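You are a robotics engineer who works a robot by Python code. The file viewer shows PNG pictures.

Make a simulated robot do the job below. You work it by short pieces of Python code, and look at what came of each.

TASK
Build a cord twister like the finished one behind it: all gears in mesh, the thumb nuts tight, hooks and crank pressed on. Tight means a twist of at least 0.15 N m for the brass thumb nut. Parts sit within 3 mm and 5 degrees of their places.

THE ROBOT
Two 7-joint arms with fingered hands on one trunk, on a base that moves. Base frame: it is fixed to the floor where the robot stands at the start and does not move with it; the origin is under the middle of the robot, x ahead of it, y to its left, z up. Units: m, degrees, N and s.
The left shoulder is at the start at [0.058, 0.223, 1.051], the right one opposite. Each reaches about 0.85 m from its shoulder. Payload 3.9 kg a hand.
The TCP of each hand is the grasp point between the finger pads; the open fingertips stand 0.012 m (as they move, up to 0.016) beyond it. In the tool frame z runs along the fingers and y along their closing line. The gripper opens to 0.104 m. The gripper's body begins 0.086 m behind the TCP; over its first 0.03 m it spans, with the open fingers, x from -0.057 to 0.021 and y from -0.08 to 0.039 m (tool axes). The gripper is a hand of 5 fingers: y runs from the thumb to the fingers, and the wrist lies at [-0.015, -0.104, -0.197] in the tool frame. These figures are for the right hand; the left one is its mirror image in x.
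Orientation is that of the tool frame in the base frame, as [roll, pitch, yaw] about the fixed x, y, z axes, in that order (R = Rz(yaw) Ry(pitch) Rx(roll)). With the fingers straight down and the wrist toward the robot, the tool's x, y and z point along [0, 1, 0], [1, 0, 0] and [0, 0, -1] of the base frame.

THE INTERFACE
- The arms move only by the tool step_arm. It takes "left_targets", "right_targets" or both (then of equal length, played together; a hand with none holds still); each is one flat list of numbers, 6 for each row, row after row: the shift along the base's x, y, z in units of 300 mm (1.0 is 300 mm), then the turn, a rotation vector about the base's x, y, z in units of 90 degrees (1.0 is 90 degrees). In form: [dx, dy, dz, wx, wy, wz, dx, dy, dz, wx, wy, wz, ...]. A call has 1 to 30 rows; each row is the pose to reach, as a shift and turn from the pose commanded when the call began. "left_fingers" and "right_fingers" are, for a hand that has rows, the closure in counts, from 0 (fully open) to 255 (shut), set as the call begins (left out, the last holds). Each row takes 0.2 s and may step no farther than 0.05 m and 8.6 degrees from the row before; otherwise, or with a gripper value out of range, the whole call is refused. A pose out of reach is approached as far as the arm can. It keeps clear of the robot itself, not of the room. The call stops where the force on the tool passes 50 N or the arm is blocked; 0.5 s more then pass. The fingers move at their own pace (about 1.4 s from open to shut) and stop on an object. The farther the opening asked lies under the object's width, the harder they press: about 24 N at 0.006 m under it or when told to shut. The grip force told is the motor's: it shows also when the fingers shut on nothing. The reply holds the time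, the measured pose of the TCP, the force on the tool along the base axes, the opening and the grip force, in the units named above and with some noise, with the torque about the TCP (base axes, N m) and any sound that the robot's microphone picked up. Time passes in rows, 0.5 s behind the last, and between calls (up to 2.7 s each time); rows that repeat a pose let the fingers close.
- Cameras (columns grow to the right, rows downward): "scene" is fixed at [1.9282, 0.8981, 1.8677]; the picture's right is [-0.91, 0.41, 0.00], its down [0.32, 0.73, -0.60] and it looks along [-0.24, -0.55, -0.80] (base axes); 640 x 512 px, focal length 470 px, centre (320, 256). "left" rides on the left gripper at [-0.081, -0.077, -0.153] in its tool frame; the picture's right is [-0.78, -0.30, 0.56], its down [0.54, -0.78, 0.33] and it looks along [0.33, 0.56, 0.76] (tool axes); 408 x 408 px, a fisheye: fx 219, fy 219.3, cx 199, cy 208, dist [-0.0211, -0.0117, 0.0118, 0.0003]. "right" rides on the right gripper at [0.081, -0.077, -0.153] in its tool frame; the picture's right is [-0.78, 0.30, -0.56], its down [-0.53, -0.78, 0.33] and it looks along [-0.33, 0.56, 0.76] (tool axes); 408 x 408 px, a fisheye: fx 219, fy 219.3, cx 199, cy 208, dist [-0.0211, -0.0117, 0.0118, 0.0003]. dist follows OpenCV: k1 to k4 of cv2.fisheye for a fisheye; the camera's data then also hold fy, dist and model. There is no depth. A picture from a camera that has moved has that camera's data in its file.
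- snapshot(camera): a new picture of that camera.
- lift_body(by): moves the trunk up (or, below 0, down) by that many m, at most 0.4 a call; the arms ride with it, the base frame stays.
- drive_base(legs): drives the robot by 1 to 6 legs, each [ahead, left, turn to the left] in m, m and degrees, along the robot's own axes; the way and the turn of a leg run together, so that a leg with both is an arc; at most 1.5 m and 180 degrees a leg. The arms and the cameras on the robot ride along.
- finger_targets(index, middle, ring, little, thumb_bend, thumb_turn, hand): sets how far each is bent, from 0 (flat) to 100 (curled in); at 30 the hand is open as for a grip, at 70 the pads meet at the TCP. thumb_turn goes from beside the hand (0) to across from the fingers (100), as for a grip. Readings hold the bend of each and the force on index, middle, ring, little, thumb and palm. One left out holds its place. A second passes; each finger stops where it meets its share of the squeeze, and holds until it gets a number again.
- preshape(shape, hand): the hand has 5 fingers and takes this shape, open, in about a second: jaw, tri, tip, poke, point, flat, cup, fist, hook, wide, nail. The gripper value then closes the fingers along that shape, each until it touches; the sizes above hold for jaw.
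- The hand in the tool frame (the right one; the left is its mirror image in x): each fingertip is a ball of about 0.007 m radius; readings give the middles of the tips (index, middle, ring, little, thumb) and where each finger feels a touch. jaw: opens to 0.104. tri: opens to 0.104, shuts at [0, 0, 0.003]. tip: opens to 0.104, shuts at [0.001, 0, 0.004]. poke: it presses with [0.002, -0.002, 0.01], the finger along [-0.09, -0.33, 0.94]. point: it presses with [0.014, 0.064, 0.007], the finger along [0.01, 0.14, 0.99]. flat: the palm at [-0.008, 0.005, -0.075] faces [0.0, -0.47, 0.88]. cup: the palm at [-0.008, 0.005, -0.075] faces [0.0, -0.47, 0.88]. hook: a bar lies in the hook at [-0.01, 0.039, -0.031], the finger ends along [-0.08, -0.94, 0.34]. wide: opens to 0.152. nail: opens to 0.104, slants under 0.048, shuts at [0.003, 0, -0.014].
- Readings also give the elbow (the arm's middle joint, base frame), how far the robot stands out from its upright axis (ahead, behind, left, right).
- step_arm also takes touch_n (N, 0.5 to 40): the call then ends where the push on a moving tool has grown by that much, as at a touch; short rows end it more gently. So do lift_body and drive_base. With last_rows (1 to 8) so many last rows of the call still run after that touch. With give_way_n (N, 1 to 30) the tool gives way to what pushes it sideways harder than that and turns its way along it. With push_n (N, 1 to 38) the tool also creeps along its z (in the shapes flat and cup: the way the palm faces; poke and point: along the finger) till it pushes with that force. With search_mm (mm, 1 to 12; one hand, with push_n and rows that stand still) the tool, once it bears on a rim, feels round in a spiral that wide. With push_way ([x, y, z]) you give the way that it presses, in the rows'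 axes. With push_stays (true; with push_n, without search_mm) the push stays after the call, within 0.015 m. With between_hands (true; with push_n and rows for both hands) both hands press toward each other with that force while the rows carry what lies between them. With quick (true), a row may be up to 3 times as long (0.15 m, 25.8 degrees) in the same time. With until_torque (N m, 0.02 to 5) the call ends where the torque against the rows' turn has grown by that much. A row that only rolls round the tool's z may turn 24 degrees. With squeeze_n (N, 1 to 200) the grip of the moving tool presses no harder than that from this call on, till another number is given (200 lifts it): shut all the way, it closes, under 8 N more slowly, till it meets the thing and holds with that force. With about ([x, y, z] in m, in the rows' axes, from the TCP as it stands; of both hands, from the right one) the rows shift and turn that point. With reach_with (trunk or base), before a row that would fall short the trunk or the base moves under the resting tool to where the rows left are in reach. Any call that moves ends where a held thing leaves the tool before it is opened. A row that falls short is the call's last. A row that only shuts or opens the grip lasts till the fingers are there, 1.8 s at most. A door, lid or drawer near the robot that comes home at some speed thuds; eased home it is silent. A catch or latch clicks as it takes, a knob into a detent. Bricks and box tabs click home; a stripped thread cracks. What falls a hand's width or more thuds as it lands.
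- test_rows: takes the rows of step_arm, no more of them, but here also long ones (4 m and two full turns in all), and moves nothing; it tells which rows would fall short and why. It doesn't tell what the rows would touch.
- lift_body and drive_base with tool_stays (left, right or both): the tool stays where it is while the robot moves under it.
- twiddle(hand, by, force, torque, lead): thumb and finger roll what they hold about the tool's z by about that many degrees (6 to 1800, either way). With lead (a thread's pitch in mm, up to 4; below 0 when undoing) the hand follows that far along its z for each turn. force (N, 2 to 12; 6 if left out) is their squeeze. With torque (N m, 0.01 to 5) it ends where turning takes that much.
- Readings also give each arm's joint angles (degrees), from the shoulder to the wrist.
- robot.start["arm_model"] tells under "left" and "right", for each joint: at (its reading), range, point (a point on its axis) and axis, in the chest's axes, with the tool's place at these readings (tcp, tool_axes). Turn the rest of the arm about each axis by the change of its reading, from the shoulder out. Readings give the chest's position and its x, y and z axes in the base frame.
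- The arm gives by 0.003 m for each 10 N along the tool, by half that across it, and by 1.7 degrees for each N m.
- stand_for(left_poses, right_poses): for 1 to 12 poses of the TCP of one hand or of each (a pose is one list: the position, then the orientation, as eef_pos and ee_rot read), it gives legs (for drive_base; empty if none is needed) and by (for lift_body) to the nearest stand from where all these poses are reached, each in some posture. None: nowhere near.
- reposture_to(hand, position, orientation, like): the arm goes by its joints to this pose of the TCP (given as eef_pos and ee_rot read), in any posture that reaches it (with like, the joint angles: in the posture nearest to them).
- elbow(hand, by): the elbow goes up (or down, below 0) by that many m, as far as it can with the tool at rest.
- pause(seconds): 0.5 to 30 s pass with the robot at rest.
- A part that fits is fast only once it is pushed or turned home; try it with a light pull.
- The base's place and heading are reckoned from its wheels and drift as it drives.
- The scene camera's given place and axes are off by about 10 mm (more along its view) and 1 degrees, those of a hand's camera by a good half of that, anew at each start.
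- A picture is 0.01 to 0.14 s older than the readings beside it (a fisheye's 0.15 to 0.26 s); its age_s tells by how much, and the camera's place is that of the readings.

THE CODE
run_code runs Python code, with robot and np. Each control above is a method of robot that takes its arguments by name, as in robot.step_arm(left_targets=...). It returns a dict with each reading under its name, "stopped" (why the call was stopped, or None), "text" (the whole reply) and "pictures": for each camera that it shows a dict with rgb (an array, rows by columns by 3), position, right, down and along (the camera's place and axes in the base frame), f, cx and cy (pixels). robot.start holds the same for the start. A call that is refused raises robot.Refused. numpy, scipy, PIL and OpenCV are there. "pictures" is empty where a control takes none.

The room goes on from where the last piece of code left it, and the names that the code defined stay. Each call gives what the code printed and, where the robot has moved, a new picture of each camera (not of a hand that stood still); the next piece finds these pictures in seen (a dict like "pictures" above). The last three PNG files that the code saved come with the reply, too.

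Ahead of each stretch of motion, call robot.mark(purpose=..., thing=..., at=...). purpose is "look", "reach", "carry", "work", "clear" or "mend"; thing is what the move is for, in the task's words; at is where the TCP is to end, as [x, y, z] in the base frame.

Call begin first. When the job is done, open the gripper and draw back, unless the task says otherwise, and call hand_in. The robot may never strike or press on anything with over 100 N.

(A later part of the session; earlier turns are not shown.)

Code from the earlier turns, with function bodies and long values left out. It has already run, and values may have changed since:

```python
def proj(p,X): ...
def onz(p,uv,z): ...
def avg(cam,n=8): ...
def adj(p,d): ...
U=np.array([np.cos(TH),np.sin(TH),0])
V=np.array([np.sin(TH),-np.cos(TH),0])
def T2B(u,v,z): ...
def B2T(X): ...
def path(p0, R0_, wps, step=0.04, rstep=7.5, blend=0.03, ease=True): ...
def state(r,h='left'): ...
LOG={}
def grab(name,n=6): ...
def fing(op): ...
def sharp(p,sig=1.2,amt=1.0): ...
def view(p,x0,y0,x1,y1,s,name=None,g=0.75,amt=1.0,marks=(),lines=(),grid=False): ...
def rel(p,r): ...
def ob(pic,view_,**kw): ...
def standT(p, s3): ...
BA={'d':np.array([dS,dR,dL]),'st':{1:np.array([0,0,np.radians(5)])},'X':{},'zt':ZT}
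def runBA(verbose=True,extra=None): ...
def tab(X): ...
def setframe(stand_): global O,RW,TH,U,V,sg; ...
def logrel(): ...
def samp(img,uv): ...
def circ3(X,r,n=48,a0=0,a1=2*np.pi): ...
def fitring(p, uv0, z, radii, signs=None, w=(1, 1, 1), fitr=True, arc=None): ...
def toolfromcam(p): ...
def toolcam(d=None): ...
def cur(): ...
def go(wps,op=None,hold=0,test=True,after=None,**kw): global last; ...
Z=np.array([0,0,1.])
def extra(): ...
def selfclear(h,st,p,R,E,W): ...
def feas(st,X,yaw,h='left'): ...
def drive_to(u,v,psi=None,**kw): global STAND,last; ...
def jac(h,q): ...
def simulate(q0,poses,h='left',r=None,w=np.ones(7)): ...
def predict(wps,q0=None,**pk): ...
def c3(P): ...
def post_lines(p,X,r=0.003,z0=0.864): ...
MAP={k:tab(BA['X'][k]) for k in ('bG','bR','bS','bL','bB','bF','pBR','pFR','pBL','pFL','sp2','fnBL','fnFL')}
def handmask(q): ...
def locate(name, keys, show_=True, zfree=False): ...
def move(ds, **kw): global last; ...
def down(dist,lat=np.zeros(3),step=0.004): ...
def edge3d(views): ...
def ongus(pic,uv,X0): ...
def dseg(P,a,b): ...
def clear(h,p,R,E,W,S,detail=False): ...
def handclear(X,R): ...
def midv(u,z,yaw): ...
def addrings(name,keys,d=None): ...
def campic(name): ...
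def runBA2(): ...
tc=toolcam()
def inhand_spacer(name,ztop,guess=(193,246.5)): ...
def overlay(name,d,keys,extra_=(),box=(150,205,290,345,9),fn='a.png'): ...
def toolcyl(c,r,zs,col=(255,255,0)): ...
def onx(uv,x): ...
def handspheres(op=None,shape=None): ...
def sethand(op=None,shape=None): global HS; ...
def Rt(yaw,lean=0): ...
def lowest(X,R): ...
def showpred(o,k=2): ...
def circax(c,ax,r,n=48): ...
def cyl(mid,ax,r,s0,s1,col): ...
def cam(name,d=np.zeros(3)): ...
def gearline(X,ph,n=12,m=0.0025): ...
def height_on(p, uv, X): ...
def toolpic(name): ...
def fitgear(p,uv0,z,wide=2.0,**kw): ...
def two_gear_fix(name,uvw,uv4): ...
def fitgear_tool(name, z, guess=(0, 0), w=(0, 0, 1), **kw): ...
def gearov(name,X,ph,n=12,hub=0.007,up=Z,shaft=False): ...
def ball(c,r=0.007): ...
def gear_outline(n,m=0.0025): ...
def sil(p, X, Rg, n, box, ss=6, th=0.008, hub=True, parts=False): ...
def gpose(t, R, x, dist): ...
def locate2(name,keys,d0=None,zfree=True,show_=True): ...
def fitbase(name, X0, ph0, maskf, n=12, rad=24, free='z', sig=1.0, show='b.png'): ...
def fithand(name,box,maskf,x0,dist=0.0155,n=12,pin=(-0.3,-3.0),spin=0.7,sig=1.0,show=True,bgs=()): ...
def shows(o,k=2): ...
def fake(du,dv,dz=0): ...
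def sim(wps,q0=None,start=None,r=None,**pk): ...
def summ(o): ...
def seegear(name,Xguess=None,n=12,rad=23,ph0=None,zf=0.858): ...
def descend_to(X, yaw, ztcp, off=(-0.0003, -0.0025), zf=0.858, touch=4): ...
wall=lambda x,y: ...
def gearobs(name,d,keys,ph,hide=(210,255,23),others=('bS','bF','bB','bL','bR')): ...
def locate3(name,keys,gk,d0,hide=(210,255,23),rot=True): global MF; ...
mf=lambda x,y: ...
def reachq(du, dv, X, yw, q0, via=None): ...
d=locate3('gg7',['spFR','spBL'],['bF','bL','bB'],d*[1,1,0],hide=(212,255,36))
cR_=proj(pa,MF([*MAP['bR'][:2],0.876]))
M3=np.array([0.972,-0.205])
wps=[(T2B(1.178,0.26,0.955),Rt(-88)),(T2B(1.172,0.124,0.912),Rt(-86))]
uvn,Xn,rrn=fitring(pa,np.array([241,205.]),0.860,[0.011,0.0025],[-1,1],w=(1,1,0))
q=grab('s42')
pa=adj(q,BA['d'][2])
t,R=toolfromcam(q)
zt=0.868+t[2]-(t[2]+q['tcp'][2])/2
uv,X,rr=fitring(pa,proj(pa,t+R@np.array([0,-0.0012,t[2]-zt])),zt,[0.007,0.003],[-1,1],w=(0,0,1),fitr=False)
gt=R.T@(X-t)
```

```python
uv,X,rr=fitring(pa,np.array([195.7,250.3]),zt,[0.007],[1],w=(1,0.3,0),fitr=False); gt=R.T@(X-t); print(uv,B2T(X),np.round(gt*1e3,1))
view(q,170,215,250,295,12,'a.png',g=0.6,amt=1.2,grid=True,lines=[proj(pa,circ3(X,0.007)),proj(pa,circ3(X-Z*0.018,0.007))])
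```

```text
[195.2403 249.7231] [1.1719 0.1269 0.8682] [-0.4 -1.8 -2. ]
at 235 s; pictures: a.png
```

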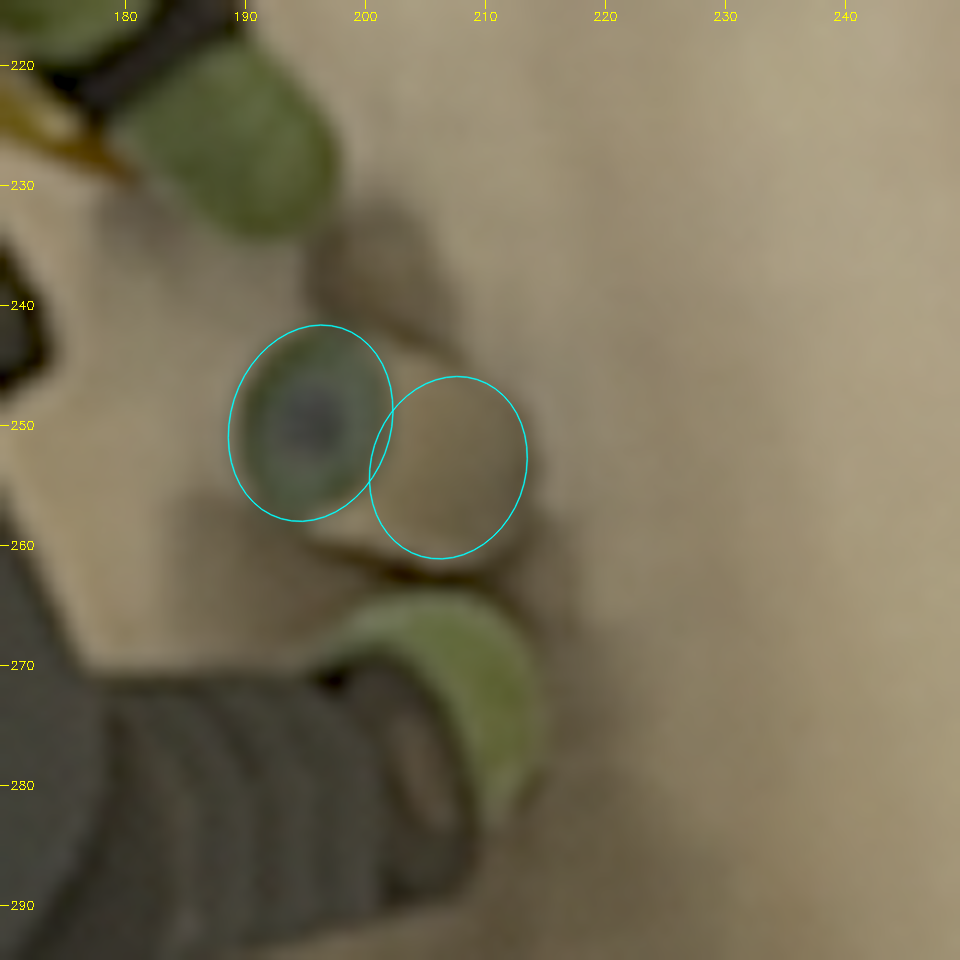

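```python
last=robot.step_arm(left_targets=[0.0]*6,left_fingers=255,squeeze_n=4); state(last); print(last['left_fingertips'])
ff=last['left_finger forces']
q=grab('s43'); view(q,170,215,250,295,12,'c.png',g=0.6,amt=1.2,grid=True)
assert ff[0]>2.5 and ff[4]>2.5
t,R=cur(); R2=Rt(-102); sethand(0.014)
tgt=T2B(*MAP['pFL'][:2],0.938)-0.002*U
robot.mark(purpose="carry",thing="spacer",at=list(tgt-Z*0.054))
wps=[(t+Z*0.015,R),(t+Z*0.06+V*0.01,R),(T2B(1.18,0.27,0.945),Rt(-92)),(T2B(1.15,0.39,0.945),Rt(-97)),(T2B(1.04,0.425,0.945),R2),(tgt,R2)]
print(summ(sim(wps))); go(wps,blend=0.03,step=0.045)
q=grab('s44'); view(q,140,170,290,340,6,'a.png',g=0.7,amt=1.2,grid=True)
```

```text
t 236.4 stopped None | tcp [1.1715 0.1292 0.8661] yaw -85.8 tilt 0.54 elbow [1.446 0.063 1.306] q [61.2, 105.6, -121.9, 126.2, 118.0, -8.4, -77.7] clear sign 60 wall 368 chest z 1.2798
   F(u,v,z) [ 0.3 -0.5  0.1] M [-0.01, 0.01, -0.04] open 0.007 grip 3.9 ff [4.5, 0.1, 0.0, 0.0, 4.6, 0.1] bend [66.0, 96.0, 98.0, 99.0, 66.0, 100.0]
    ["left joints allow a turn about the tool's z of: [220.0, -80.0]", 'left_mean force: [-0.1, 0.09, 0.28]', 'left_touch: [[-0.0012, 0.0061, 0.0042], -, -, -, [0.0003, -0.0063, 0.0024]]']
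[[-0.0009, 0.0107, 0.0036], [0.0074, -0.0046, -0.0524], [0.0248, -0.0065, -0.0607], [0.0364, -0.0079, -0.0662], [0.0, -0.0131, 0.0034]]
sign 47 wall 42 self 189 err 0.000 lim 14 endq [ 76  53 -95  63 127 -56 -74]
t 240.2 stopped None | tcp [0.9423 0.4288 0.939 ] yaw -101.7 tilt 0.00 elbow [1.233 0.245 1.23 ] q [76.5, 54.0, -94.9, 63.7, 126.9, -55.8, -73.3] clear sign 49 wall 41 chest z 1.2798
   F(u,v,z) [-0.   0.4  0.5] M [-0.02, 0.01, 0.0] open 0.0053 grip 4.4 ff [4.1, 0.0, 0.1, 0.1, 4.1, 0.0] bend [66.0, 98.0, 100.0, 100.0, 68.0, 100.0]
    ["left joints allow a turn about the tool's z of: [50.0, -30.0]", 'left_touch: [[-0.0007, 0.0056, 0.0036], -, -, -, [0.0004, -0.0068, 0.0043]]']
   cam tcp [0.945  0.4287 0.9379] yaw -101.8 z axis [-0.0009  0.0017 -1.    ]
at 240 s; pictures: scene, left, c.png, a.png
```

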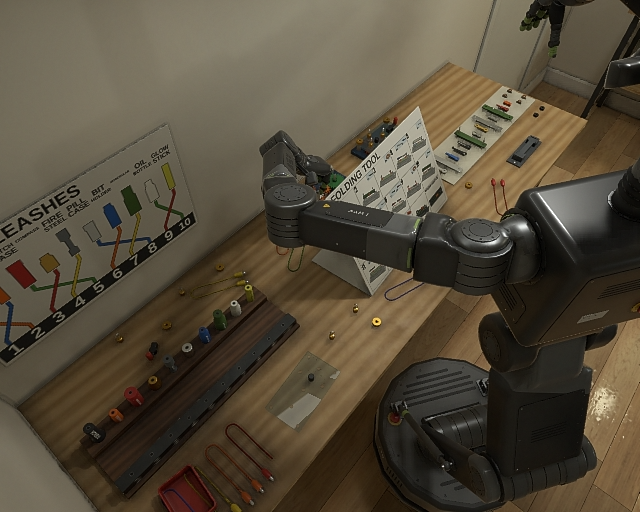

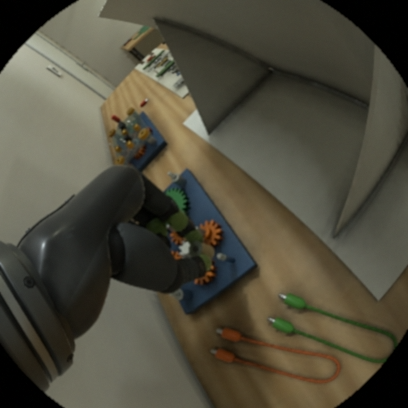

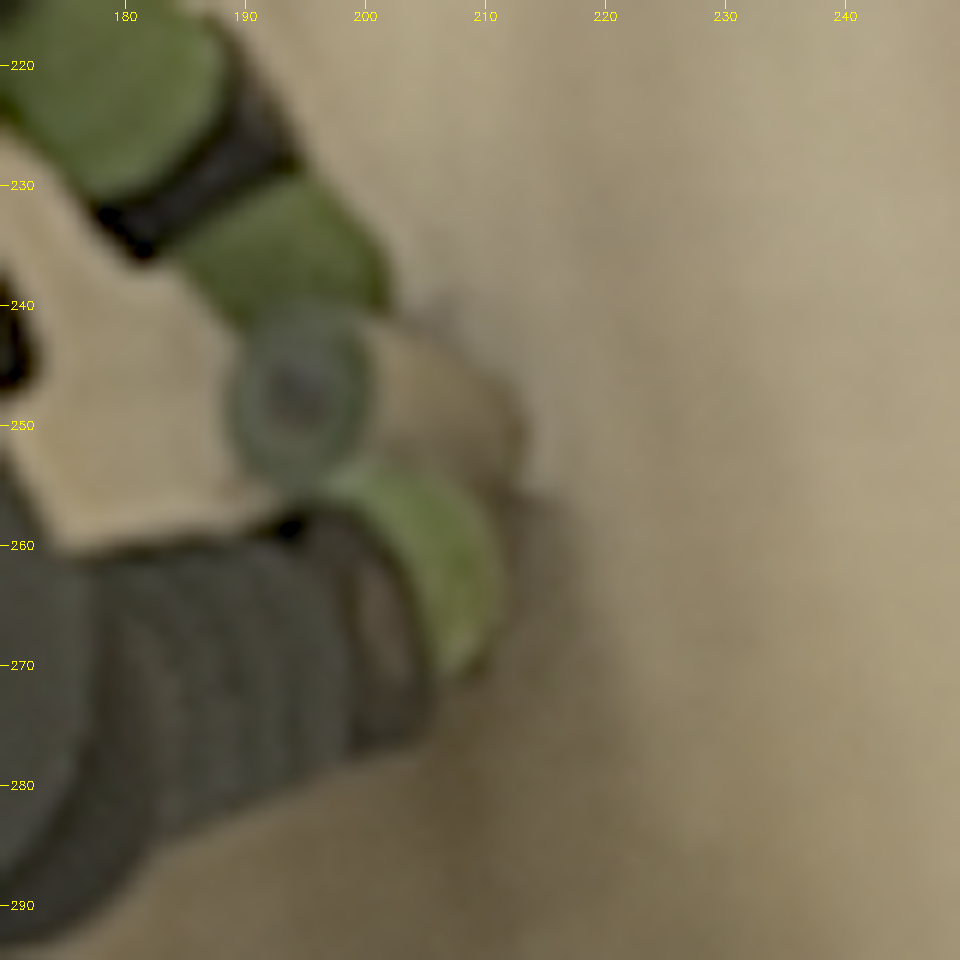

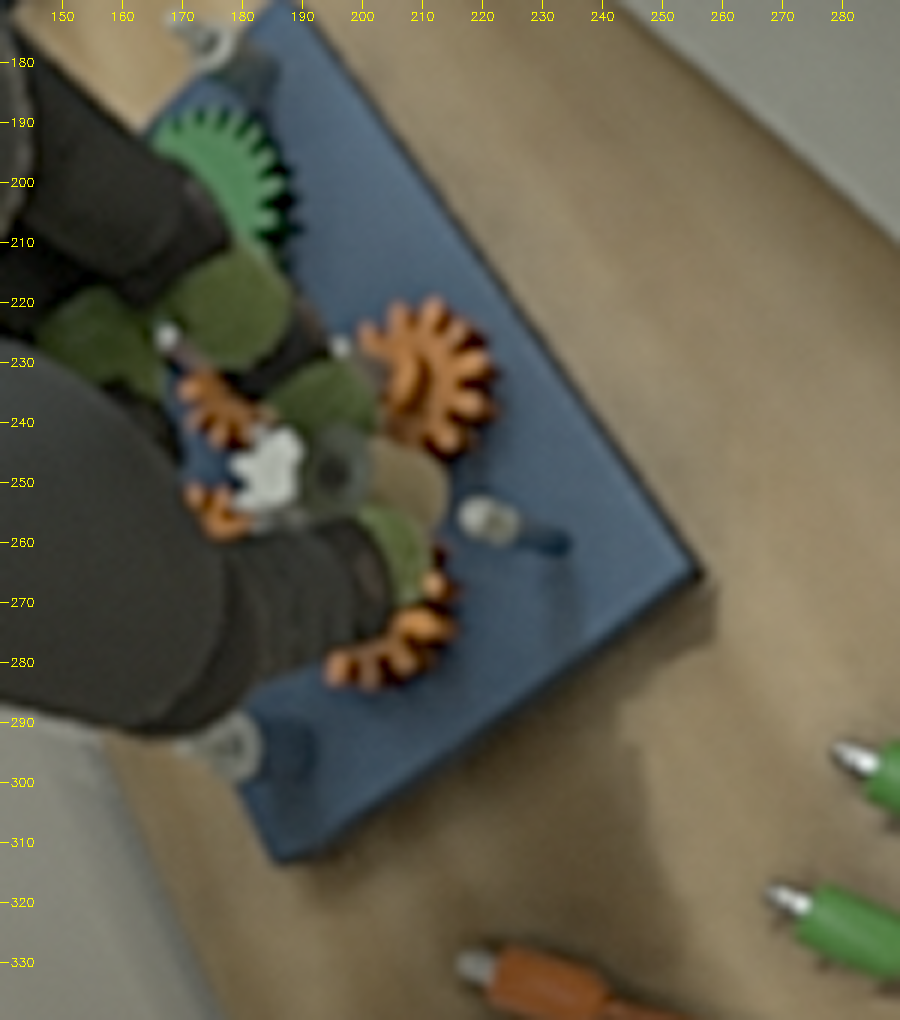

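```python
q=grab('s44',12); pa=adj(q,BA['d'][2]); t,R=toolfromcam(q)
d0=-0.002*U+0.002*V
d=locate2('s44',['spFR','spBL'],d0=d0)
cS=proj(pa,T2B(*MAP['bF'][:2],0.876)+d)
Xf,phf=fitbase('s44',T2B(*MAP['bF'][:2],0.876)+d,[4.5],lambda x,y:(x>204)&(np.hypot(x-207,y-252)>10),rad=19,free='xy',show=None)
d=d+(Xf-T2B(*MAP['bF'][:2],0.876)-d)*0.6
print('post top in tool',np.round(R.T@(T2B(*MAP['pFL'])+d-t)*1e3,1))
c=dict(tc); c['rgbf']=q['rgbf']
uv,Xt,rr=fitring(c,np.array([194.8,248.]),-0.002,[0.003],[1],w=(1,1,1),fitr=False); print(uv,Xt)
uvb,Xb,rr=fitring(c,np.array([207.5,251.5]),0.016,[0.007],[-1],w=(1,0,-1),fitr=False,arc=(np.radians(130),np.radians(260))); print(uvb,Xb)
view(q,180,225,245,280,14,'a.png',g=0.7,amt=1.2,grid=True,lines=post_lines(pa,T2B(*MAP['pFL'])+d,z0=0.865+d[2])+[proj(tc,circ3(Xt,0.007)),proj(tc,circ3(Xb,0.007))])
```

```text
map shift (u,v,z) mm [-3.1   1.72  0.01] {'spFR': ([0.18, 0.79], 8.2, False), 'spBL': ([0.0, -0.0], 6.5, True)}
fit xy [1.15 0.05 4.96] cost 66.1
post top in tool [-0.1  1.7 41.9]
[195.0468 248.4464] [-0.0006 -0.0007 -0.002 ]
[207.5802 253.5768] [-0.0012 -0.0024  0.016 ]
at 240 s; pictures: a.png
```

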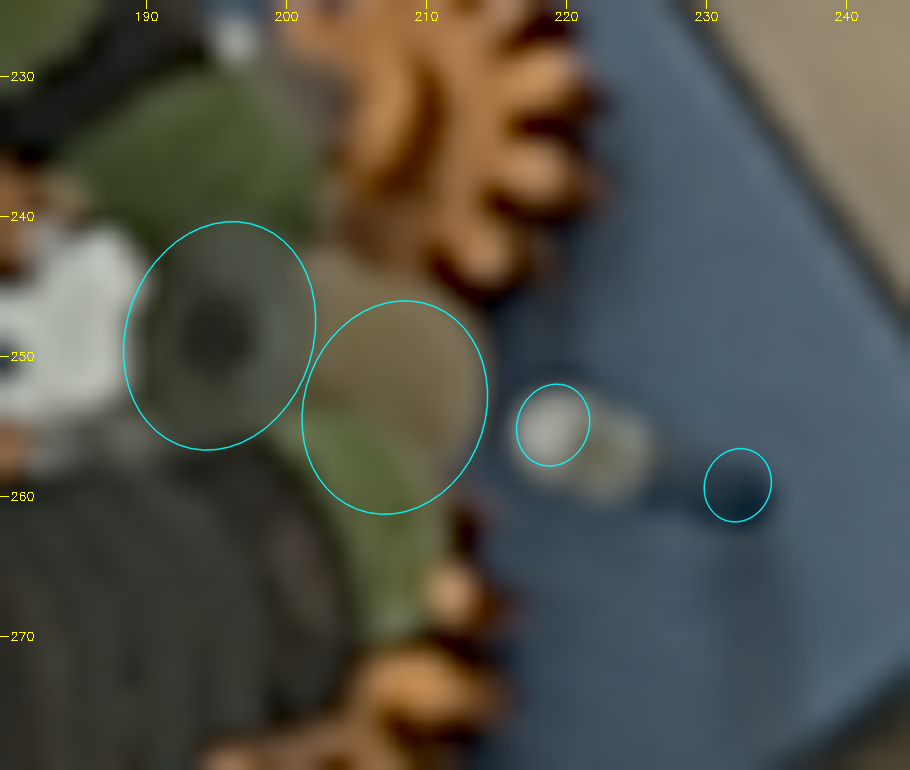

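```python
t,R=cur()
lat=R@np.array([0.0011,0.002,0]); lat[2]=0
move([lat*0.7-Z*0.006,lat-Z*0.015,lat-Z*0.021],touch_n=2.5)
q=grab('s45',10); pa=adj(q,BA['d'][2]); t,R=toolfromcam(q)
ax=[np.array([-0.0008,-0.0011,z_]) for z_ in (0.0165,0.0205,0.0515)]
view(q,180,225,245,280,14,'a.png',g=0.7,amt=1.2,grid=True,lines=[proj(tc,circ3(ax[0],0.007)),(proj(tc,circ3(ax[2],0.003)),(255,255,0)),(proj(tc,np.array(ax)),(255,0,255))])
```

```text
t 241.6 stopped None | tcp [0.9408 0.4285 0.918 ] yaw -101.8 tilt 0.10 elbow [1.229 0.247 1.217] q [73.8, 52.2, -93.9, 61.0, 127.4, -54.9, -75.4] clear sign 56 wall 41 chest z 1.2798
   F(u,v,z) [-0.1 -0.9  0.2] M [0.01, 0.02, -0.02] open 0.0053 grip 4.0 ff [4.1, 0.0, 0.0, 0.0, 4.1, 0.0] bend [66.0, 98.0, 100.0, 100.0, 68.0, 100.0]
    ["left joints allow a turn about the tool's z of: [40.0, -30.0]", 'left_touch: [[-0.0006, 0.0046, 0.0038], -, -, -, [0.0004, -0.0072, 0.0038]]']
   cam tcp [0.9408 0.4291 0.9166] dz read -21.0
at 242 s; pictures: scene, left, a.png
```

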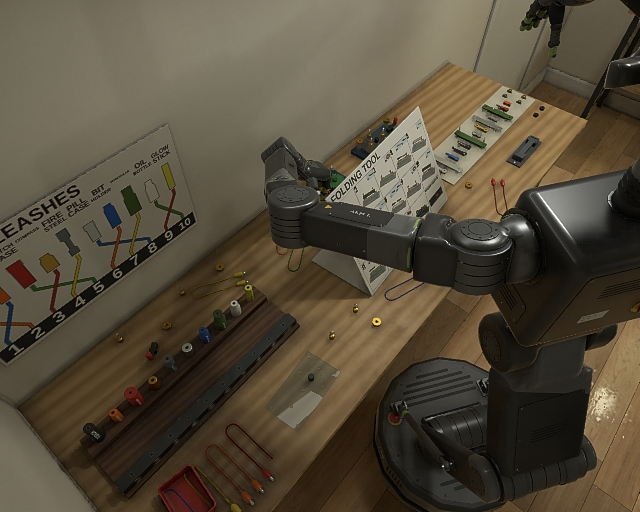

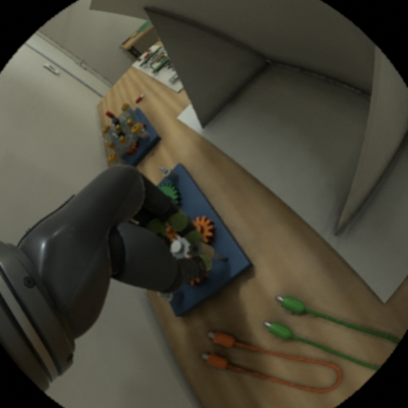

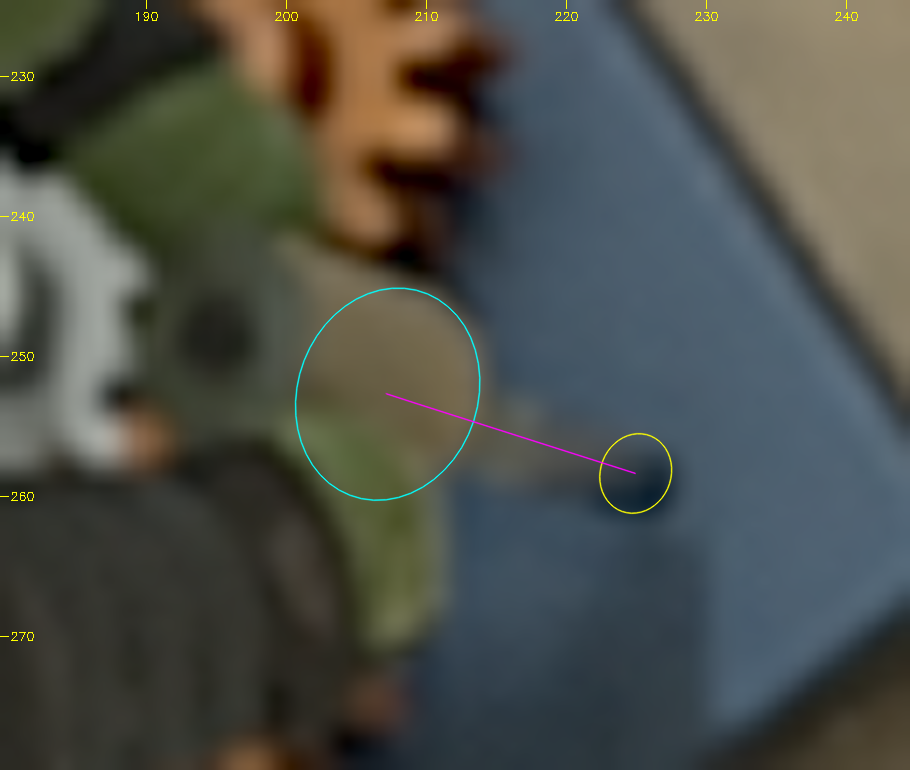

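```python
t,R=cur()
lat=R@np.array([0.0,-0.0006,0]); lat[2]=0
move(down(0.034,lat,0.004),touch_n=2.5)
q=grab('s46'); view(q,160,205,260,305,9,'a.png',g=0.7,amt=1.2,grid=True)
```

```text
t 243.8 stopped None | tcp [0.943  0.4292 0.883 ] yaw -101.7 tilt 0.14 elbow [1.214 0.243 1.197] q [69.1, 49.7, -92.1, 56.3, 128.4, -53.7, -79.6] clear sign 42 wall 40 chest z 1.2798
   F(u,v,z) [-0.  -0.8  1.6] M [0.0, -0.01, 0.0] open 0.0053 grip 4.1 ff [4.4, 0.0, 0.0, 0.0, 4.8, 0.0] bend [66.0, 98.0, 100.0, 100.0, 67.0, 100.0]
    ["left joints allow a turn about the tool's z of: [30.0, -30.0]", 'left_touch: [[-0.0007, 0.0048, 0.0035], -, -, -, [-0.0002, -0.0073, 0.0035]]']
   cam tcp [0.942  0.4291 0.8823] dz read -35.0
at 244 s; pictures: scene, left, a.png
```

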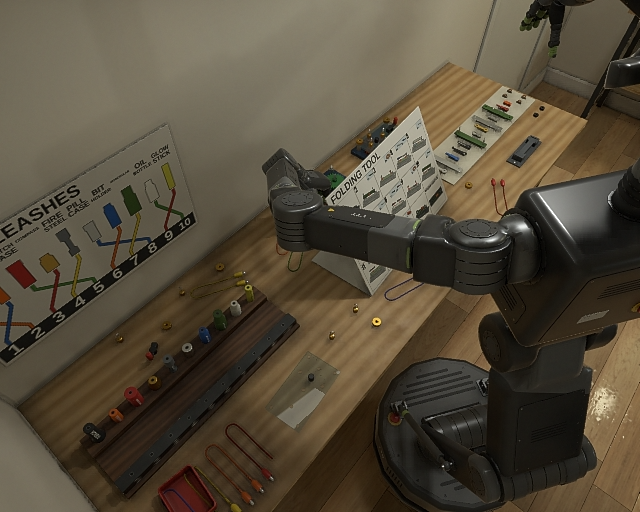

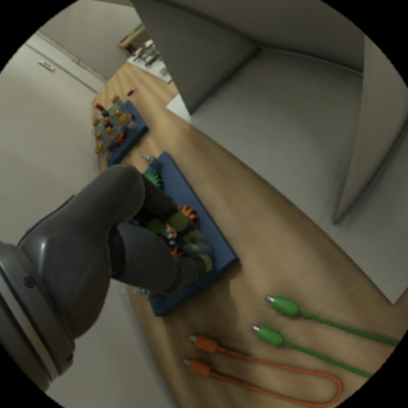

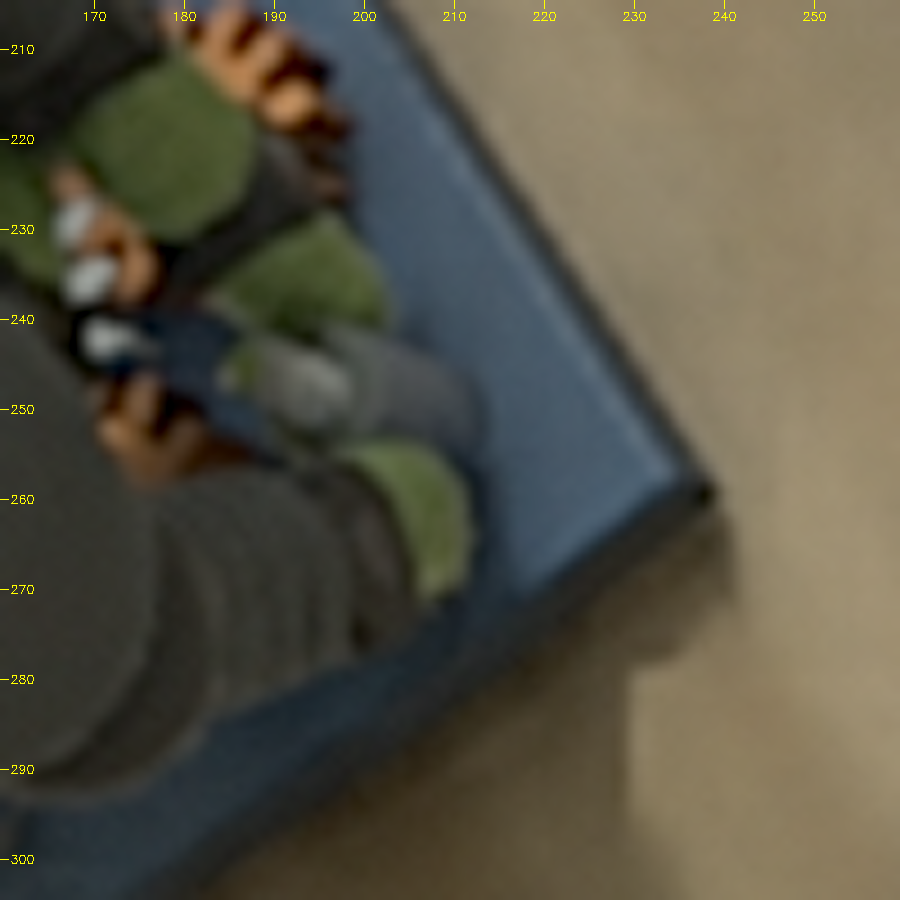

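```python
sc=avg('scene',12)
view(sc,255,340,355,440,9,'a.png',g=0.7,amt=1.5,grid=True)
view(LOG['s41'],215,330,345,408,7,'b.png',g=0.7,amt=1.5,grid=True)
view(LOG['f4'],295,15,408,128,8,'c.png',g=0.7,amt=1.5,grid=True)
print([k for k in LOG])
```

```text
['a0', 'a1', 'S0', 'R0', 'L0', 'a2', 'a3', 'a4', 'a5', 'a6', 'a7', 'a8', 'b0', 'b1', 'b2', 'b3', 'b4', 'b5', 'b6', 'b7', 'b8', 'b9', 'b10', 'c0', 'c1', 'c2', 'c3', 'c4', 'c5', 'c6', 'c7', 'd0', 'd1', 'd2', 'd3', 'd4', 'd5', 'd6', 'd7', 'd8', 'd9', 'd10', 'd11', 'd12', 'e0', 'e1', 'e2', 'e3', 'e4', 'e5', 'e6', 'e7', 'e8', 'e9', 'f0', 'f1', 'f2', 'f3', 'f4', 'f5', 'top1', 'top2', 'g2a', 'g2b', 'top3', 'g2c', 'g2d', 'g2e', 'g2f', 'top4', 'g1a', 'g1b', 'g1c', 'g1d', 'g1e', 'top5', 'g1f', 'g1g', 'g1h', 'g1i', 'gg0', 'gg1', 'gg2', 'gg3', 'gg4', 'gg5', 'gg6', 'gg7', 's40', 's41', 's42', 's43', 's44', 's45', 's46']
at 244 s; pictures: a.png, b.png, c.png
```

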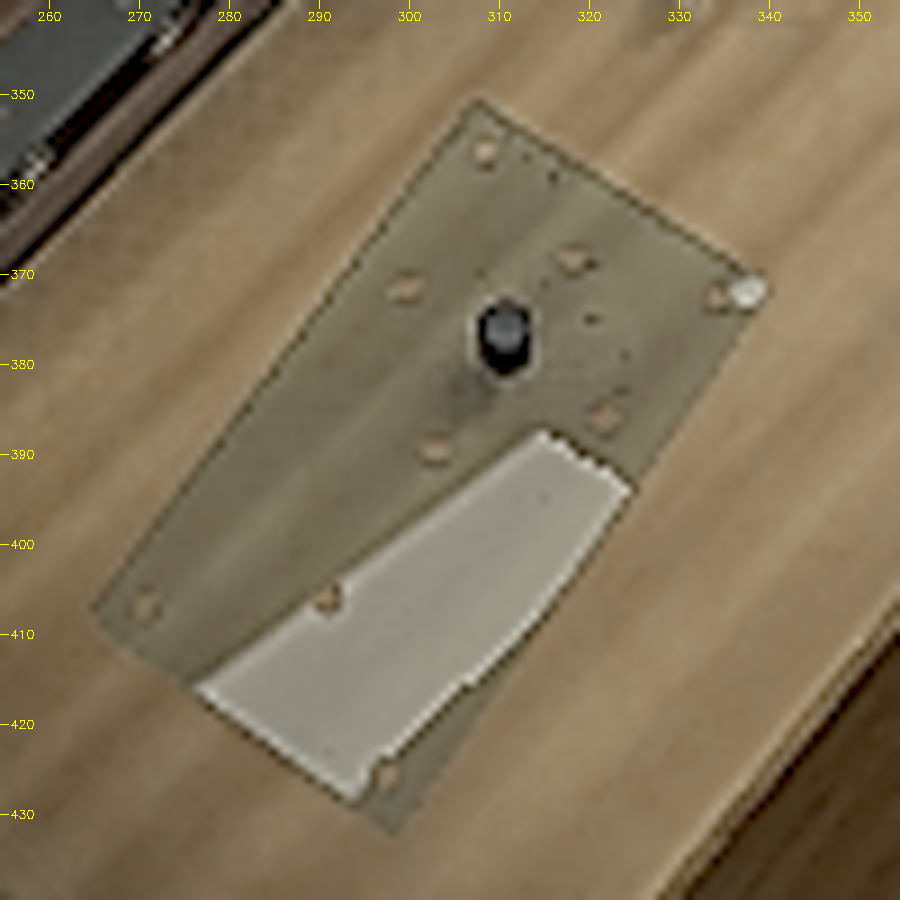

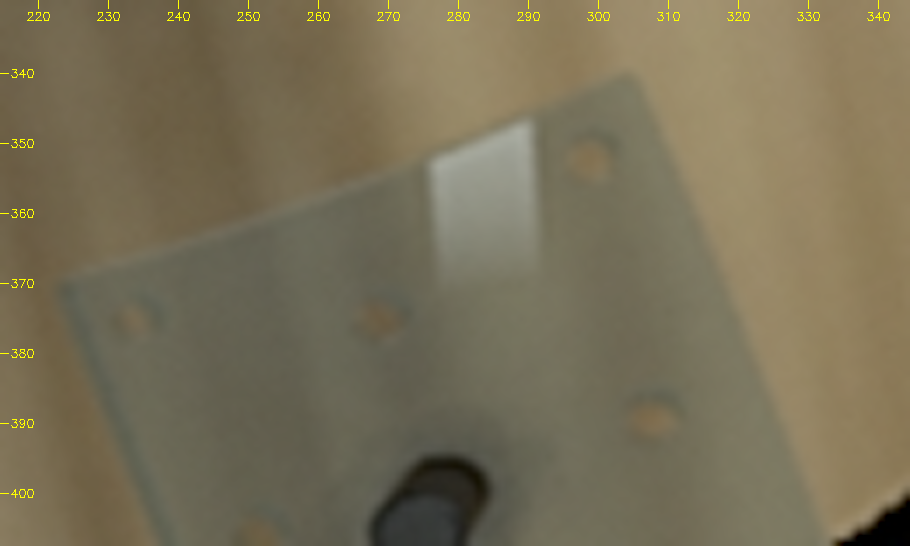

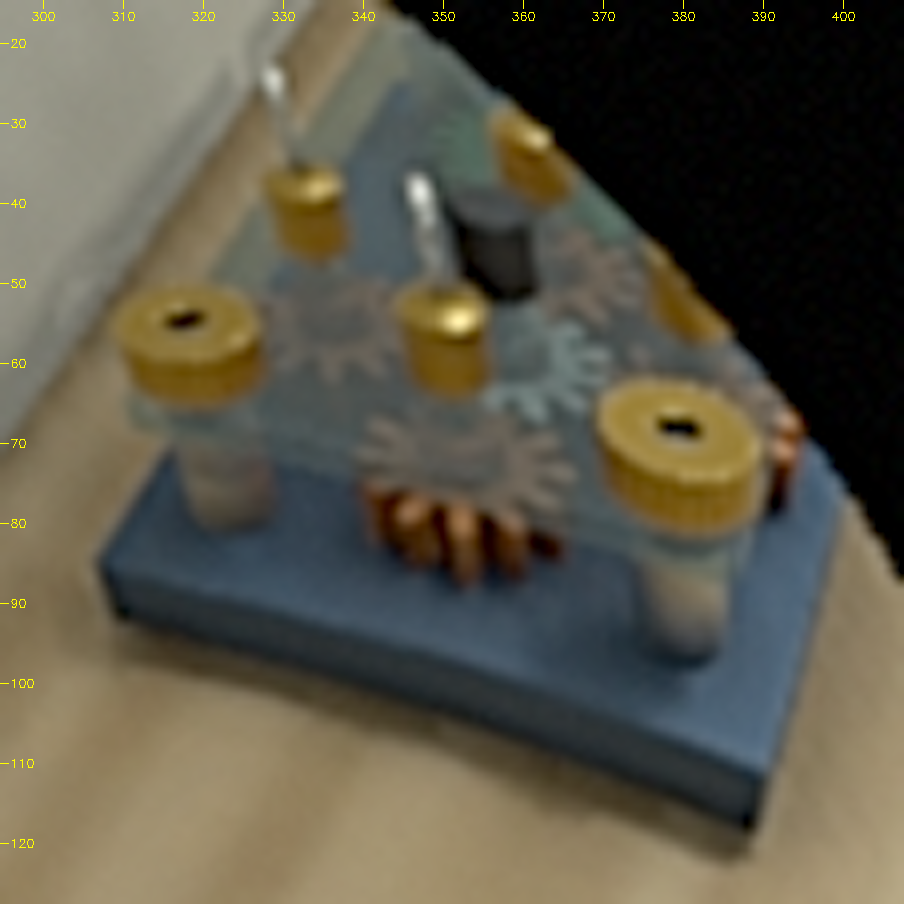

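```python
pa=adj(LOG['s41'],BA['d'][2])
H=[B2T(onz(pa,np.array(uv),0.852)) for uv in ((233.3,375.3),(298.7,352.5),(268.8,375.3),(307.8,389.5),(251,406.5))]; print(np.round(H,4))
print('width',np.linalg.norm(H[0]-H[1]),'angle',np.degrees(np.arctan2(*(H[0]-H[1])[:2])))
Cc=(H[3]+H[4])/2; print('knob',Cc)
view(LOG['s41'],250,375,310,408,14,'a.png',g=0.6,amt=1.5,grid=True,lines=[proj(pa,circ3(T2B(Cc[0],Cc[1],z_),0.007)) for z_ in (0.854,0.866,0.870)])
t,R=cur(); sethand(0.03,'tri')
for yp in (80,90,100,110,125):
    yq=yp-177
    wps=[(t+Z*0.06,R),(T2B(1.15,0.42,0.96),Rt(-80)),(T2B(1.28,0.32,0.98),Rt(0)),(T2B(1.335,0.113,0.92),Rt(yp)),(T2B(1.335,0.113,0.867),Rt(yp))]
    o1=sim(wps)
    wps=[(T2B(1.335,0.113,0.97),Rt(yp)),(T2B(1.27,0.33,0.98),Rt(0)),(T2B(1.18,0.45,0.96),Rt(yq)),(T2B(0.904,0.462,0.95),Rt(yq)),(T2B(0.904,0.462,0.90),Rt(yq))]
    o2=sim(wps,q0=o1[-1][0],start=(T2B(1.335,0.113,0.867),Rt(yp)))
    print(yp,'|',summ(o1),'|',summ(o2))
    if yp==90: shows(o1,3); shows(o2,3)
```

```text
[[1.2977 0.1589 0.852 ]
 [1.29   0.0865 0.852 ]
 [1.3055 0.1211 0.852 ]
 [1.3326 0.0877 0.852 ]
 [1.34   0.1491 0.852 ]]
width 0.0727227152201366 angle 6.029290570155731
knob [1.3363 0.1184 0.852 ]
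80 | sign 40 wall 40 self 180 err 0.010 lim 0 endq [  83  106 -147  136   27  -86  169] | sign 26 wall 15 self 180 err 0.070 lim 0 endq [ 70  41 -88  43 126 -57 -76]
90 | sign 40 wall 40 self 187 err 0.019 lim 0 endq [  88  106 -147  134   35  -88  172] | sign 34 wall 33 self 187 err 0.046 lim 0 endq [ 72  45 -93  52 125 -47 -63]
   [0.94 0.43 0.9 ] -102 [ 71  51 -93  58 128 -55 -77] [1.22 0.25 1.21] [51. 40.] self 300 0.0000
   [1.02 0.43 0.95]  -93 [ 75  67 -94  73 126 -53 -69] [1.3  0.22 1.24] [40. 58.] self 331 0.0000
   [1.14 0.42 0.96]  -81 [ 73  83 -94  80 128 -49 -68] [1.38 0.17 1.26] [105.  76.] self 356 0.0000
   [1.18 0.39 0.97]  -59 [ 72  96 -95  95 116 -35 -43] [1.42 0.11 1.28] [108. 102.] self 342 0.0000
   [1.22 0.37 0.97]  -37 [ 65 106 -93 108  87 -26   2] [1.44 0.07 1.31] [105. 137.] self 311 0.0000
   [1.26 0.34 0.98]  -15 [ 71 113 -99 118  54 -32  48] [1.46 0.03 1.31] [104. 164.] self 297 0.0001
   [1.28 0.3  0.98]    7 [  78  119 -107  127   38  -49   76] [ 1.47 -0.01  1.3 ] [101. 202.] self 290 0.0001
   [1.3  0.25 0.96]   30 [  83  120 -116  136   28  -67  101] [ 1.47 -0.02  1.29] [ 98. 255.] self 244 0.0000
   [1.31 0.2  0.95]   52 [  86  120 -125  140   26  -84  124] [ 1.47 -0.02  1.28] [107. 312.] self 210 0.0000
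   [1.33 0.15 0.93]   74 [  91  119 -134  142   31  -95  145] [ 1.47 -0.02  1.26] [133. 324.] self 191 0.0001
   [1.34 0.11 0.88]   90 [  94  114 -147  137   34  -94  165] [1.46 0.01 1.25] [159. 335.] self 187 0.0032
   [1.34 0.11 0.87]   90 [  88  106 -147  134   35  -88  172] [1.45 0.05 1.27] [157. 335.] self 187 0.0187
   [1.34 0.11 0.89]   90 [  87  111 -142  137   36  -91  169] [1.46 0.03 1.27] [159. 335.] self 187 0.0000
   [1.33 0.13 0.97]   83 [  83  123 -120  144   42 -100  150] [ 1.47 -0.03  1.29] [156. 329.] self 188 0.0461
   [1.31 0.18 0.97]   61 [  80  120 -115  144   35  -90  132] [ 1.47 -0.02  1.3 ] [118. 316.] self 200 0.0102
   [1.3  0.24 0.98]   39 [  78  119 -110  140   31  -75  111] [ 1.47 -0.01  1.3 ] [ 97. 272.] self 227 0.0000
   [1.28 0.29 0.98]   17 [  75  118 -105  131   34  -57   89] [1.47 0.   1.31] [ 90. 216.] self 271 0.0000
   [1.26 0.34 0.98]   -5 [ 70 114 -99 121  46 -39  63] [1.46 0.03 1.32] [ 94. 166.] self 303 0.0001
   [1.24 0.37 0.97]  -27 [ 61 108 -90 110  74 -25  21] [1.45 0.06 1.32] [106. 137.] self 317 0.0000
   [1.22 0.4  0.97]  -49 [ 66 100 -92  96 113 -31 -34] [1.43 0.1  1.29] [123. 101.] self 349 0.0000
   [1.2  0.43 0.96]  -71 [ 71  89 -93  79 131 -48 -67] [1.4  0.14 1.27] [146.  67.] self 360 0.0001
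   [1.15 0.45 0.96]  -87 [ 72  77 -91  66 133 -59 -80] [1.35 0.19 1.25] [137.  44.] self 347 0.0000
   [1.03 0.46 0.95]  -87 [ 76  65 -93  67 126 -53 -66] [1.29 0.22 1.24] [59. 39.] self 328 0.0000
   [0.92 0.46 0.94]  -87 [ 77  50 -95  59 122 -49 -58] [1.21 0.25 1.23] [54. 34.] self 300 0.0000
   [0.9  0.46 0.9 ]  -87 [ 72  45 -93  52 125 -47 -63] [1.19 0.25 1.2 ] [34. 33.] self 288 0.0000
100 | sign 40 wall 40 self 196 err 0.059 lim 0 endq [  96  108 -147  132   42  -91  172] | sign 38 wall 33 self 195 err 0.012 lim 0 endq [ 75  48 -99  60 120 -37 -48]
110 | sign 40 wall 40 self 203 err 0.064 lim 0 endq [ 106  114 -147  130   47  -97  172] | sign 31 wall 33 self 203 err 0.013 lim 0 endq [  79   49 -108   66  113  -29  -28]
125 | sign 40 wall 40 self 213 err 0.085 lim 0 endq [ 124  130 -147  126   46 -113  172] | sign 22 wall 36 self 214 err 0.078 lim 0 endq [  79   51 -106   73   82  -27   13]
at 244 s; pictures: a.png
```

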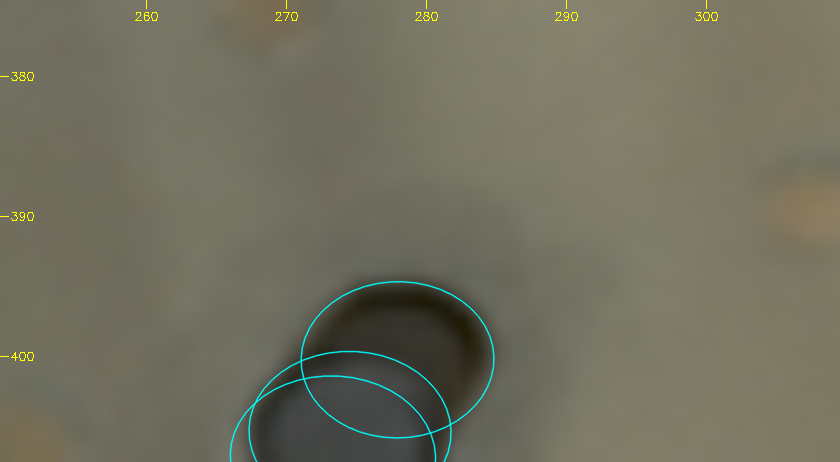

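```python
K=(1.336,0.118)
t,R=cur(); o0=sim([(t+Z*0.06,R),(T2B(1.16,0.42,0.97),Rt(-80))]); qn=o0[-1][0]; sN=T2B(1.16,0.42,0.97)
print('A: pick +97, place -90')
for du,dv in ((0,-0.1),(0,-0.2),(0.1,-0.1),(0.1,-0.2),(0.2,-0.15),(0.2,-0.25),(0.3,-0.25),(-0.1,0),(-0.1,-0.1)):
    r_=fake(du,dv); s0=sN+du*U+dv*V
    o1=sim([(T2B(K[0],K[1]+0.05,0.96),Rt(10)),(T2B(*K,0.92),Rt(97)),(T2B(*K,0.865),Rt(97)),(T2B(*K,0.96),Rt(97))],q0=qn,start=(s0,Rt(-80)),r=r_)
    print(du,dv,summ(o1),np.round(o1[-5][0]))
print('B: pick -128, place +45')
for du,dv in ((0,0),(0.1,0.08),(0.1,0),(-0.085,0.08),(0,0.08)):
    r_=fake(du,dv); s0=sN+du*U+dv*V
    o1=sim([(T2B(K[0],K[1]+0.05,0.96),Rt(-115)),(T2B(*K,0.92),Rt(-128)),(T2B(*K,0.865),Rt(-128)),(T2B(*K,0.97),Rt(-128))],q0=qn,start=(s0,Rt(-80)),r=r_)
    o2=sim([(T2B(1.27,0.34,0.98),Rt(-30)),(T2B(1.2,0.42,0.98),Rt(45)),(T2B(1.1,0.462,0.96),Rt(45)),(T2B(0.904,0.462,0.95),Rt(45)),(T2B(0.904,0.462,0.90),Rt(45))],q0=o1[-1][0],start=(T2B(*K,0.97),Rt(-128)),r=r_)
    print(du,dv,summ(o1),'|',summ(o2))
```

```text
A: pick +97, place -90
0 -0.1 sign 64 wall 182 self 253 err 0.001 lim 0 endq [ 108  113 -129  127   53 -109  150] [ 117.  111. -147.  121.   47. -102.  154.]
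0 -0.2 sign 41 wall 277 self 331 err 0.000 lim 17 endq [  83   96 -106  107   63  -98  147] [  78.   91. -112.  101.   63.  -88.  152.]
0.1 -0.1 sign 148 wall 182 self 193 err 0.118 lim 0 endq [  84   90 -112  129   69 -106  172] [  83.   84. -122.  123.   65.  -96.  172.]
0.1 -0.2 sign 136 wall 277 self 283 err 0.000 lim 8 endq [  77   83  -99  109   69 -105  161] [  72.   78. -103.  103.   67.  -96.  163.]
0.2 -0.15 sign 148 wall 230 self 206 err 0.097 lim 0 endq [  55   69  -73  115   71 -115  172] [  58.   66.  -85.  110.   68. -109.  172.]
0.2 -0.25 sign 148 wall 320 self 299 err 0.000 lim 3 endq [  71   64  -86   93   69 -112  161] [  66.   61.  -89.   88.   67. -105.  162.]
0.3 -0.25 sign 148 wall 320 self 280 err 0.003 lim 0 endq [  74   48  -88   83   73 -115  167] [  64.   45.  -81.   78.   65. -112.  165.]
-0.1 0 sign 32 wall 86 self 264 err 0.376 lim 0 endq [-66 146 -59 134 164  25  95] [-66. 144. -49. 129. 164.  29.  93.]
-0.1 -0.1 sign 9 wall 182 self 270 err 0.199 lim 0 endq [-63 147 -56 118 164   4  98] [-66. 147. -48. 113. 164.   8. 104.]
B: pick -128, place +45
0 0 sign 116 wall 93 self 284 err 0.000 lim 20 endq [  67  127 -105  112  127  -72 -127] | sign 20 wall 48 self 258 err 0.981 lim 0 endq [-66 147  21  70  98 -54 134]
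0.1 0.08 sign 187 wall 16 self 157 err 0.000 lim 7 endq [  63  130 -109  137  117  -55 -111] | sign 20 wall 27 self 161 err 1.246 lim 0 endq [-66 147  25  77 104 -58 149]
0.1 0 sign 179 wall 96 self 204 err 0.000 lim 19 endq [  67  120 -102  125  123  -62 -108] | sign -25 wall 48 self 200 err 0.000 lim 15 endq [ 71   3 -79  20  37 -83 105]
-0.085 0.08 sign 102 wall 12 self 267 err 0.000 lim 8 endq [  67  139 -113  107  126  -77 -145] | sign -24 wall 48 self 259 err 1.096 lim 0 endq [-66 147 -16 107 161  -8 127]
0 0.08 sign 142 wall 14 self 238 err 0.000 lim 9 endq [  65  138 -112  123  123  -68 -131] | sign 20 wall 48 self 242 err 1.194 lim 0 endq [-66 147  -3  95 131 -28 150]
at 244 s; pictures: none, as the robot has not moved
```

```python
t,R=cur()
robot.mark(purpose="clear",thing="spacer",at=list(t+Z*0.06))
move([np.zeros(3),np.zeros(3),Z*0.008,Z*0.025,Z*0.05],op=0.024); sethand(0.024,'tip')
q=grab('s47'); view(q,150,190,280,330,7,'c.png',g=0.7,amt=1.2,grid=True)
robot.mark(purpose="reach",thing="cover",at=list(T2B(*K,0.8655)))
wps=[(T2B(1.03,0.43,0.955),Rt(-92)),(T2B(1.16,0.42,0.97),Rt(-70)),(T2B(1.29,0.38,0.98),Rt(-15))]
print(summ(sim(wps))); go(wps,step=0.048,blend=0.05)
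drive_to(M3[0]+0.02,M3[1]-0.2)
last=robot.preshape(shape='tri',hand='left'); sethand(0.04,'tri'); state(last)
wps=[(T2B(K[0],K[1]+0.02,0.955),Rt(60)),(T2B(*K,0.925),Rt(97))]
print(summ(sim(wps))); go(wps,op=0.036,step=0.048,blend=0.05,rstep=8.2)
q=grab('cv0',12); view(q,0,0,408,408,2.4,'a.png')
```

```text
t 246.3 stopped None | tcp [0.942  0.4293 0.9344] yaw -101.8 tilt 0.10 elbow [1.229 0.246 1.225] q [75.5, 53.4, -94.1, 62.7, 126.7, -55.9, -73.8] clear sign 50 wall 40 chest z 1.2798
   F(u,v,z) [-0.2 -0.9 -0.5] M [0.0, -0.01, 0.0] open 0.0217 grip 0.1 ff [0.0, 0.0, 0.0, 0.0, 0.0, 0.0] bend [60.0, 93.0, 95.0, 96.0, 62.0, 100.0]
    ["left joints allow a turn about the tool's z of: [40.0, -30.0]"]
   cam tcp [0.9435 0.4291 0.9316] dz read 51.4
sign 41 wall 44 self 313 err 0.000 lim 36 endq [ 69 111 -96 107  70 -29  31]
t 249.4 stopped None | tcp [1.2898 0.3811 0.9834] yaw -15.6 tilt 0.51 elbow [1.454 0.039 1.312] q [68.8, 111.4, -95.0, 107.5, 70.3, -29.0, 29.9] clear sign 130 wall 132 chest z 1.2764
   F(u,v,z) [-1.  -0.9  0.3] M [0.01, 0.0, -0.02] open 0.0217 grip 0.1 ff [0.0, 0.1, 0.1, 0.0, 0.0, 0.0] bend [60.0, 93.0, 95.0, 96.0, 62.0, 100.0]
    ["left joints allow a turn about the tool's z of: [0.0, -150.0]"]
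   cam tcp [1.2902 0.3804 0.9812] yaw -15.3 z axis [ 0.0073 -0.0053 -1.    ]
leg [-0.178 -0.101  0.   ]
robot [ 0.9898 -0.4026  0.    ] -35.56830962816656
t 251.6 stopped None | tcp [1.3084 0.1751 0.9836] yaw -15.2 tilt 0.51 elbow [ 1.473 -0.166  1.311] q [68.8, 111.3, -94.9, 107.5, 69.8, -29.4, 30.8] clear sign 206 wall 338 chest z 1.2778
   F(u,v,z) [ 0.1  0.3 -0.2] M [0.0, 0.02, -0.01] open 0.0217 grip 0.2 ff [0.0, 0.0, 0.1, 0.0, 0.0, 0.1] bend [60.0, 93.0, 95.0, 96.0, 62.0, 100.0]
t 252.5 stopped None | tcp [1.3095 0.1771 0.9814] yaw -15.2 tilt 0.41 elbow [ 1.473 -0.166  1.311] q [68.8, 111.3, -94.9, 107.5, 69.8, -29.4, 30.8] clear sign 201 wall 321 chest z 1.2765
   F(u,v,z) [-1.4  0.7  0.1] M [0.03, 0.02, 0.01] open 0.095 grip 0.1 ff [0.1, 0.0, 0.0, 0.0, 0.1, 0.0] bend [32.0, 35.0, 95.0, 96.0, 34.0, 98.0]
sign 152 wall 321 self 321 err 0.000 lim 20 endq [  79   90 -108  104   64  -94  152]
t 257.1 stopped None | tcp [1.3366 0.1194 0.9288] yaw 96.8 tilt 0.40 elbow [ 1.426 -0.069  1.267] q [75.3, 91.1, -102.9, 104.4, 63.9, -95.3, 150.9] clear sign 167 wall 318 chest z 1.2741
   F(u,v,z) [ 0.1 -0.2 -0.5] M [0.02, 0.03, -0.02] open 0.0362 grip 0.0 ff [0.1, 0.0, 0.0, 0.1, 0.1, 0.0] bend [56.0, 56.0, 95.0, 96.0, 56.0, 100.0]
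    ["left joints allow a turn about the tool's z of: [360.0, -30.0]"]
   cam tcp [1.3378 0.1196 0.9292] yaw 97.0 z axis [-0.0028 -0.002  -1.    ]
at 257 s; pictures: scene, right, left, c.png, a.png
```

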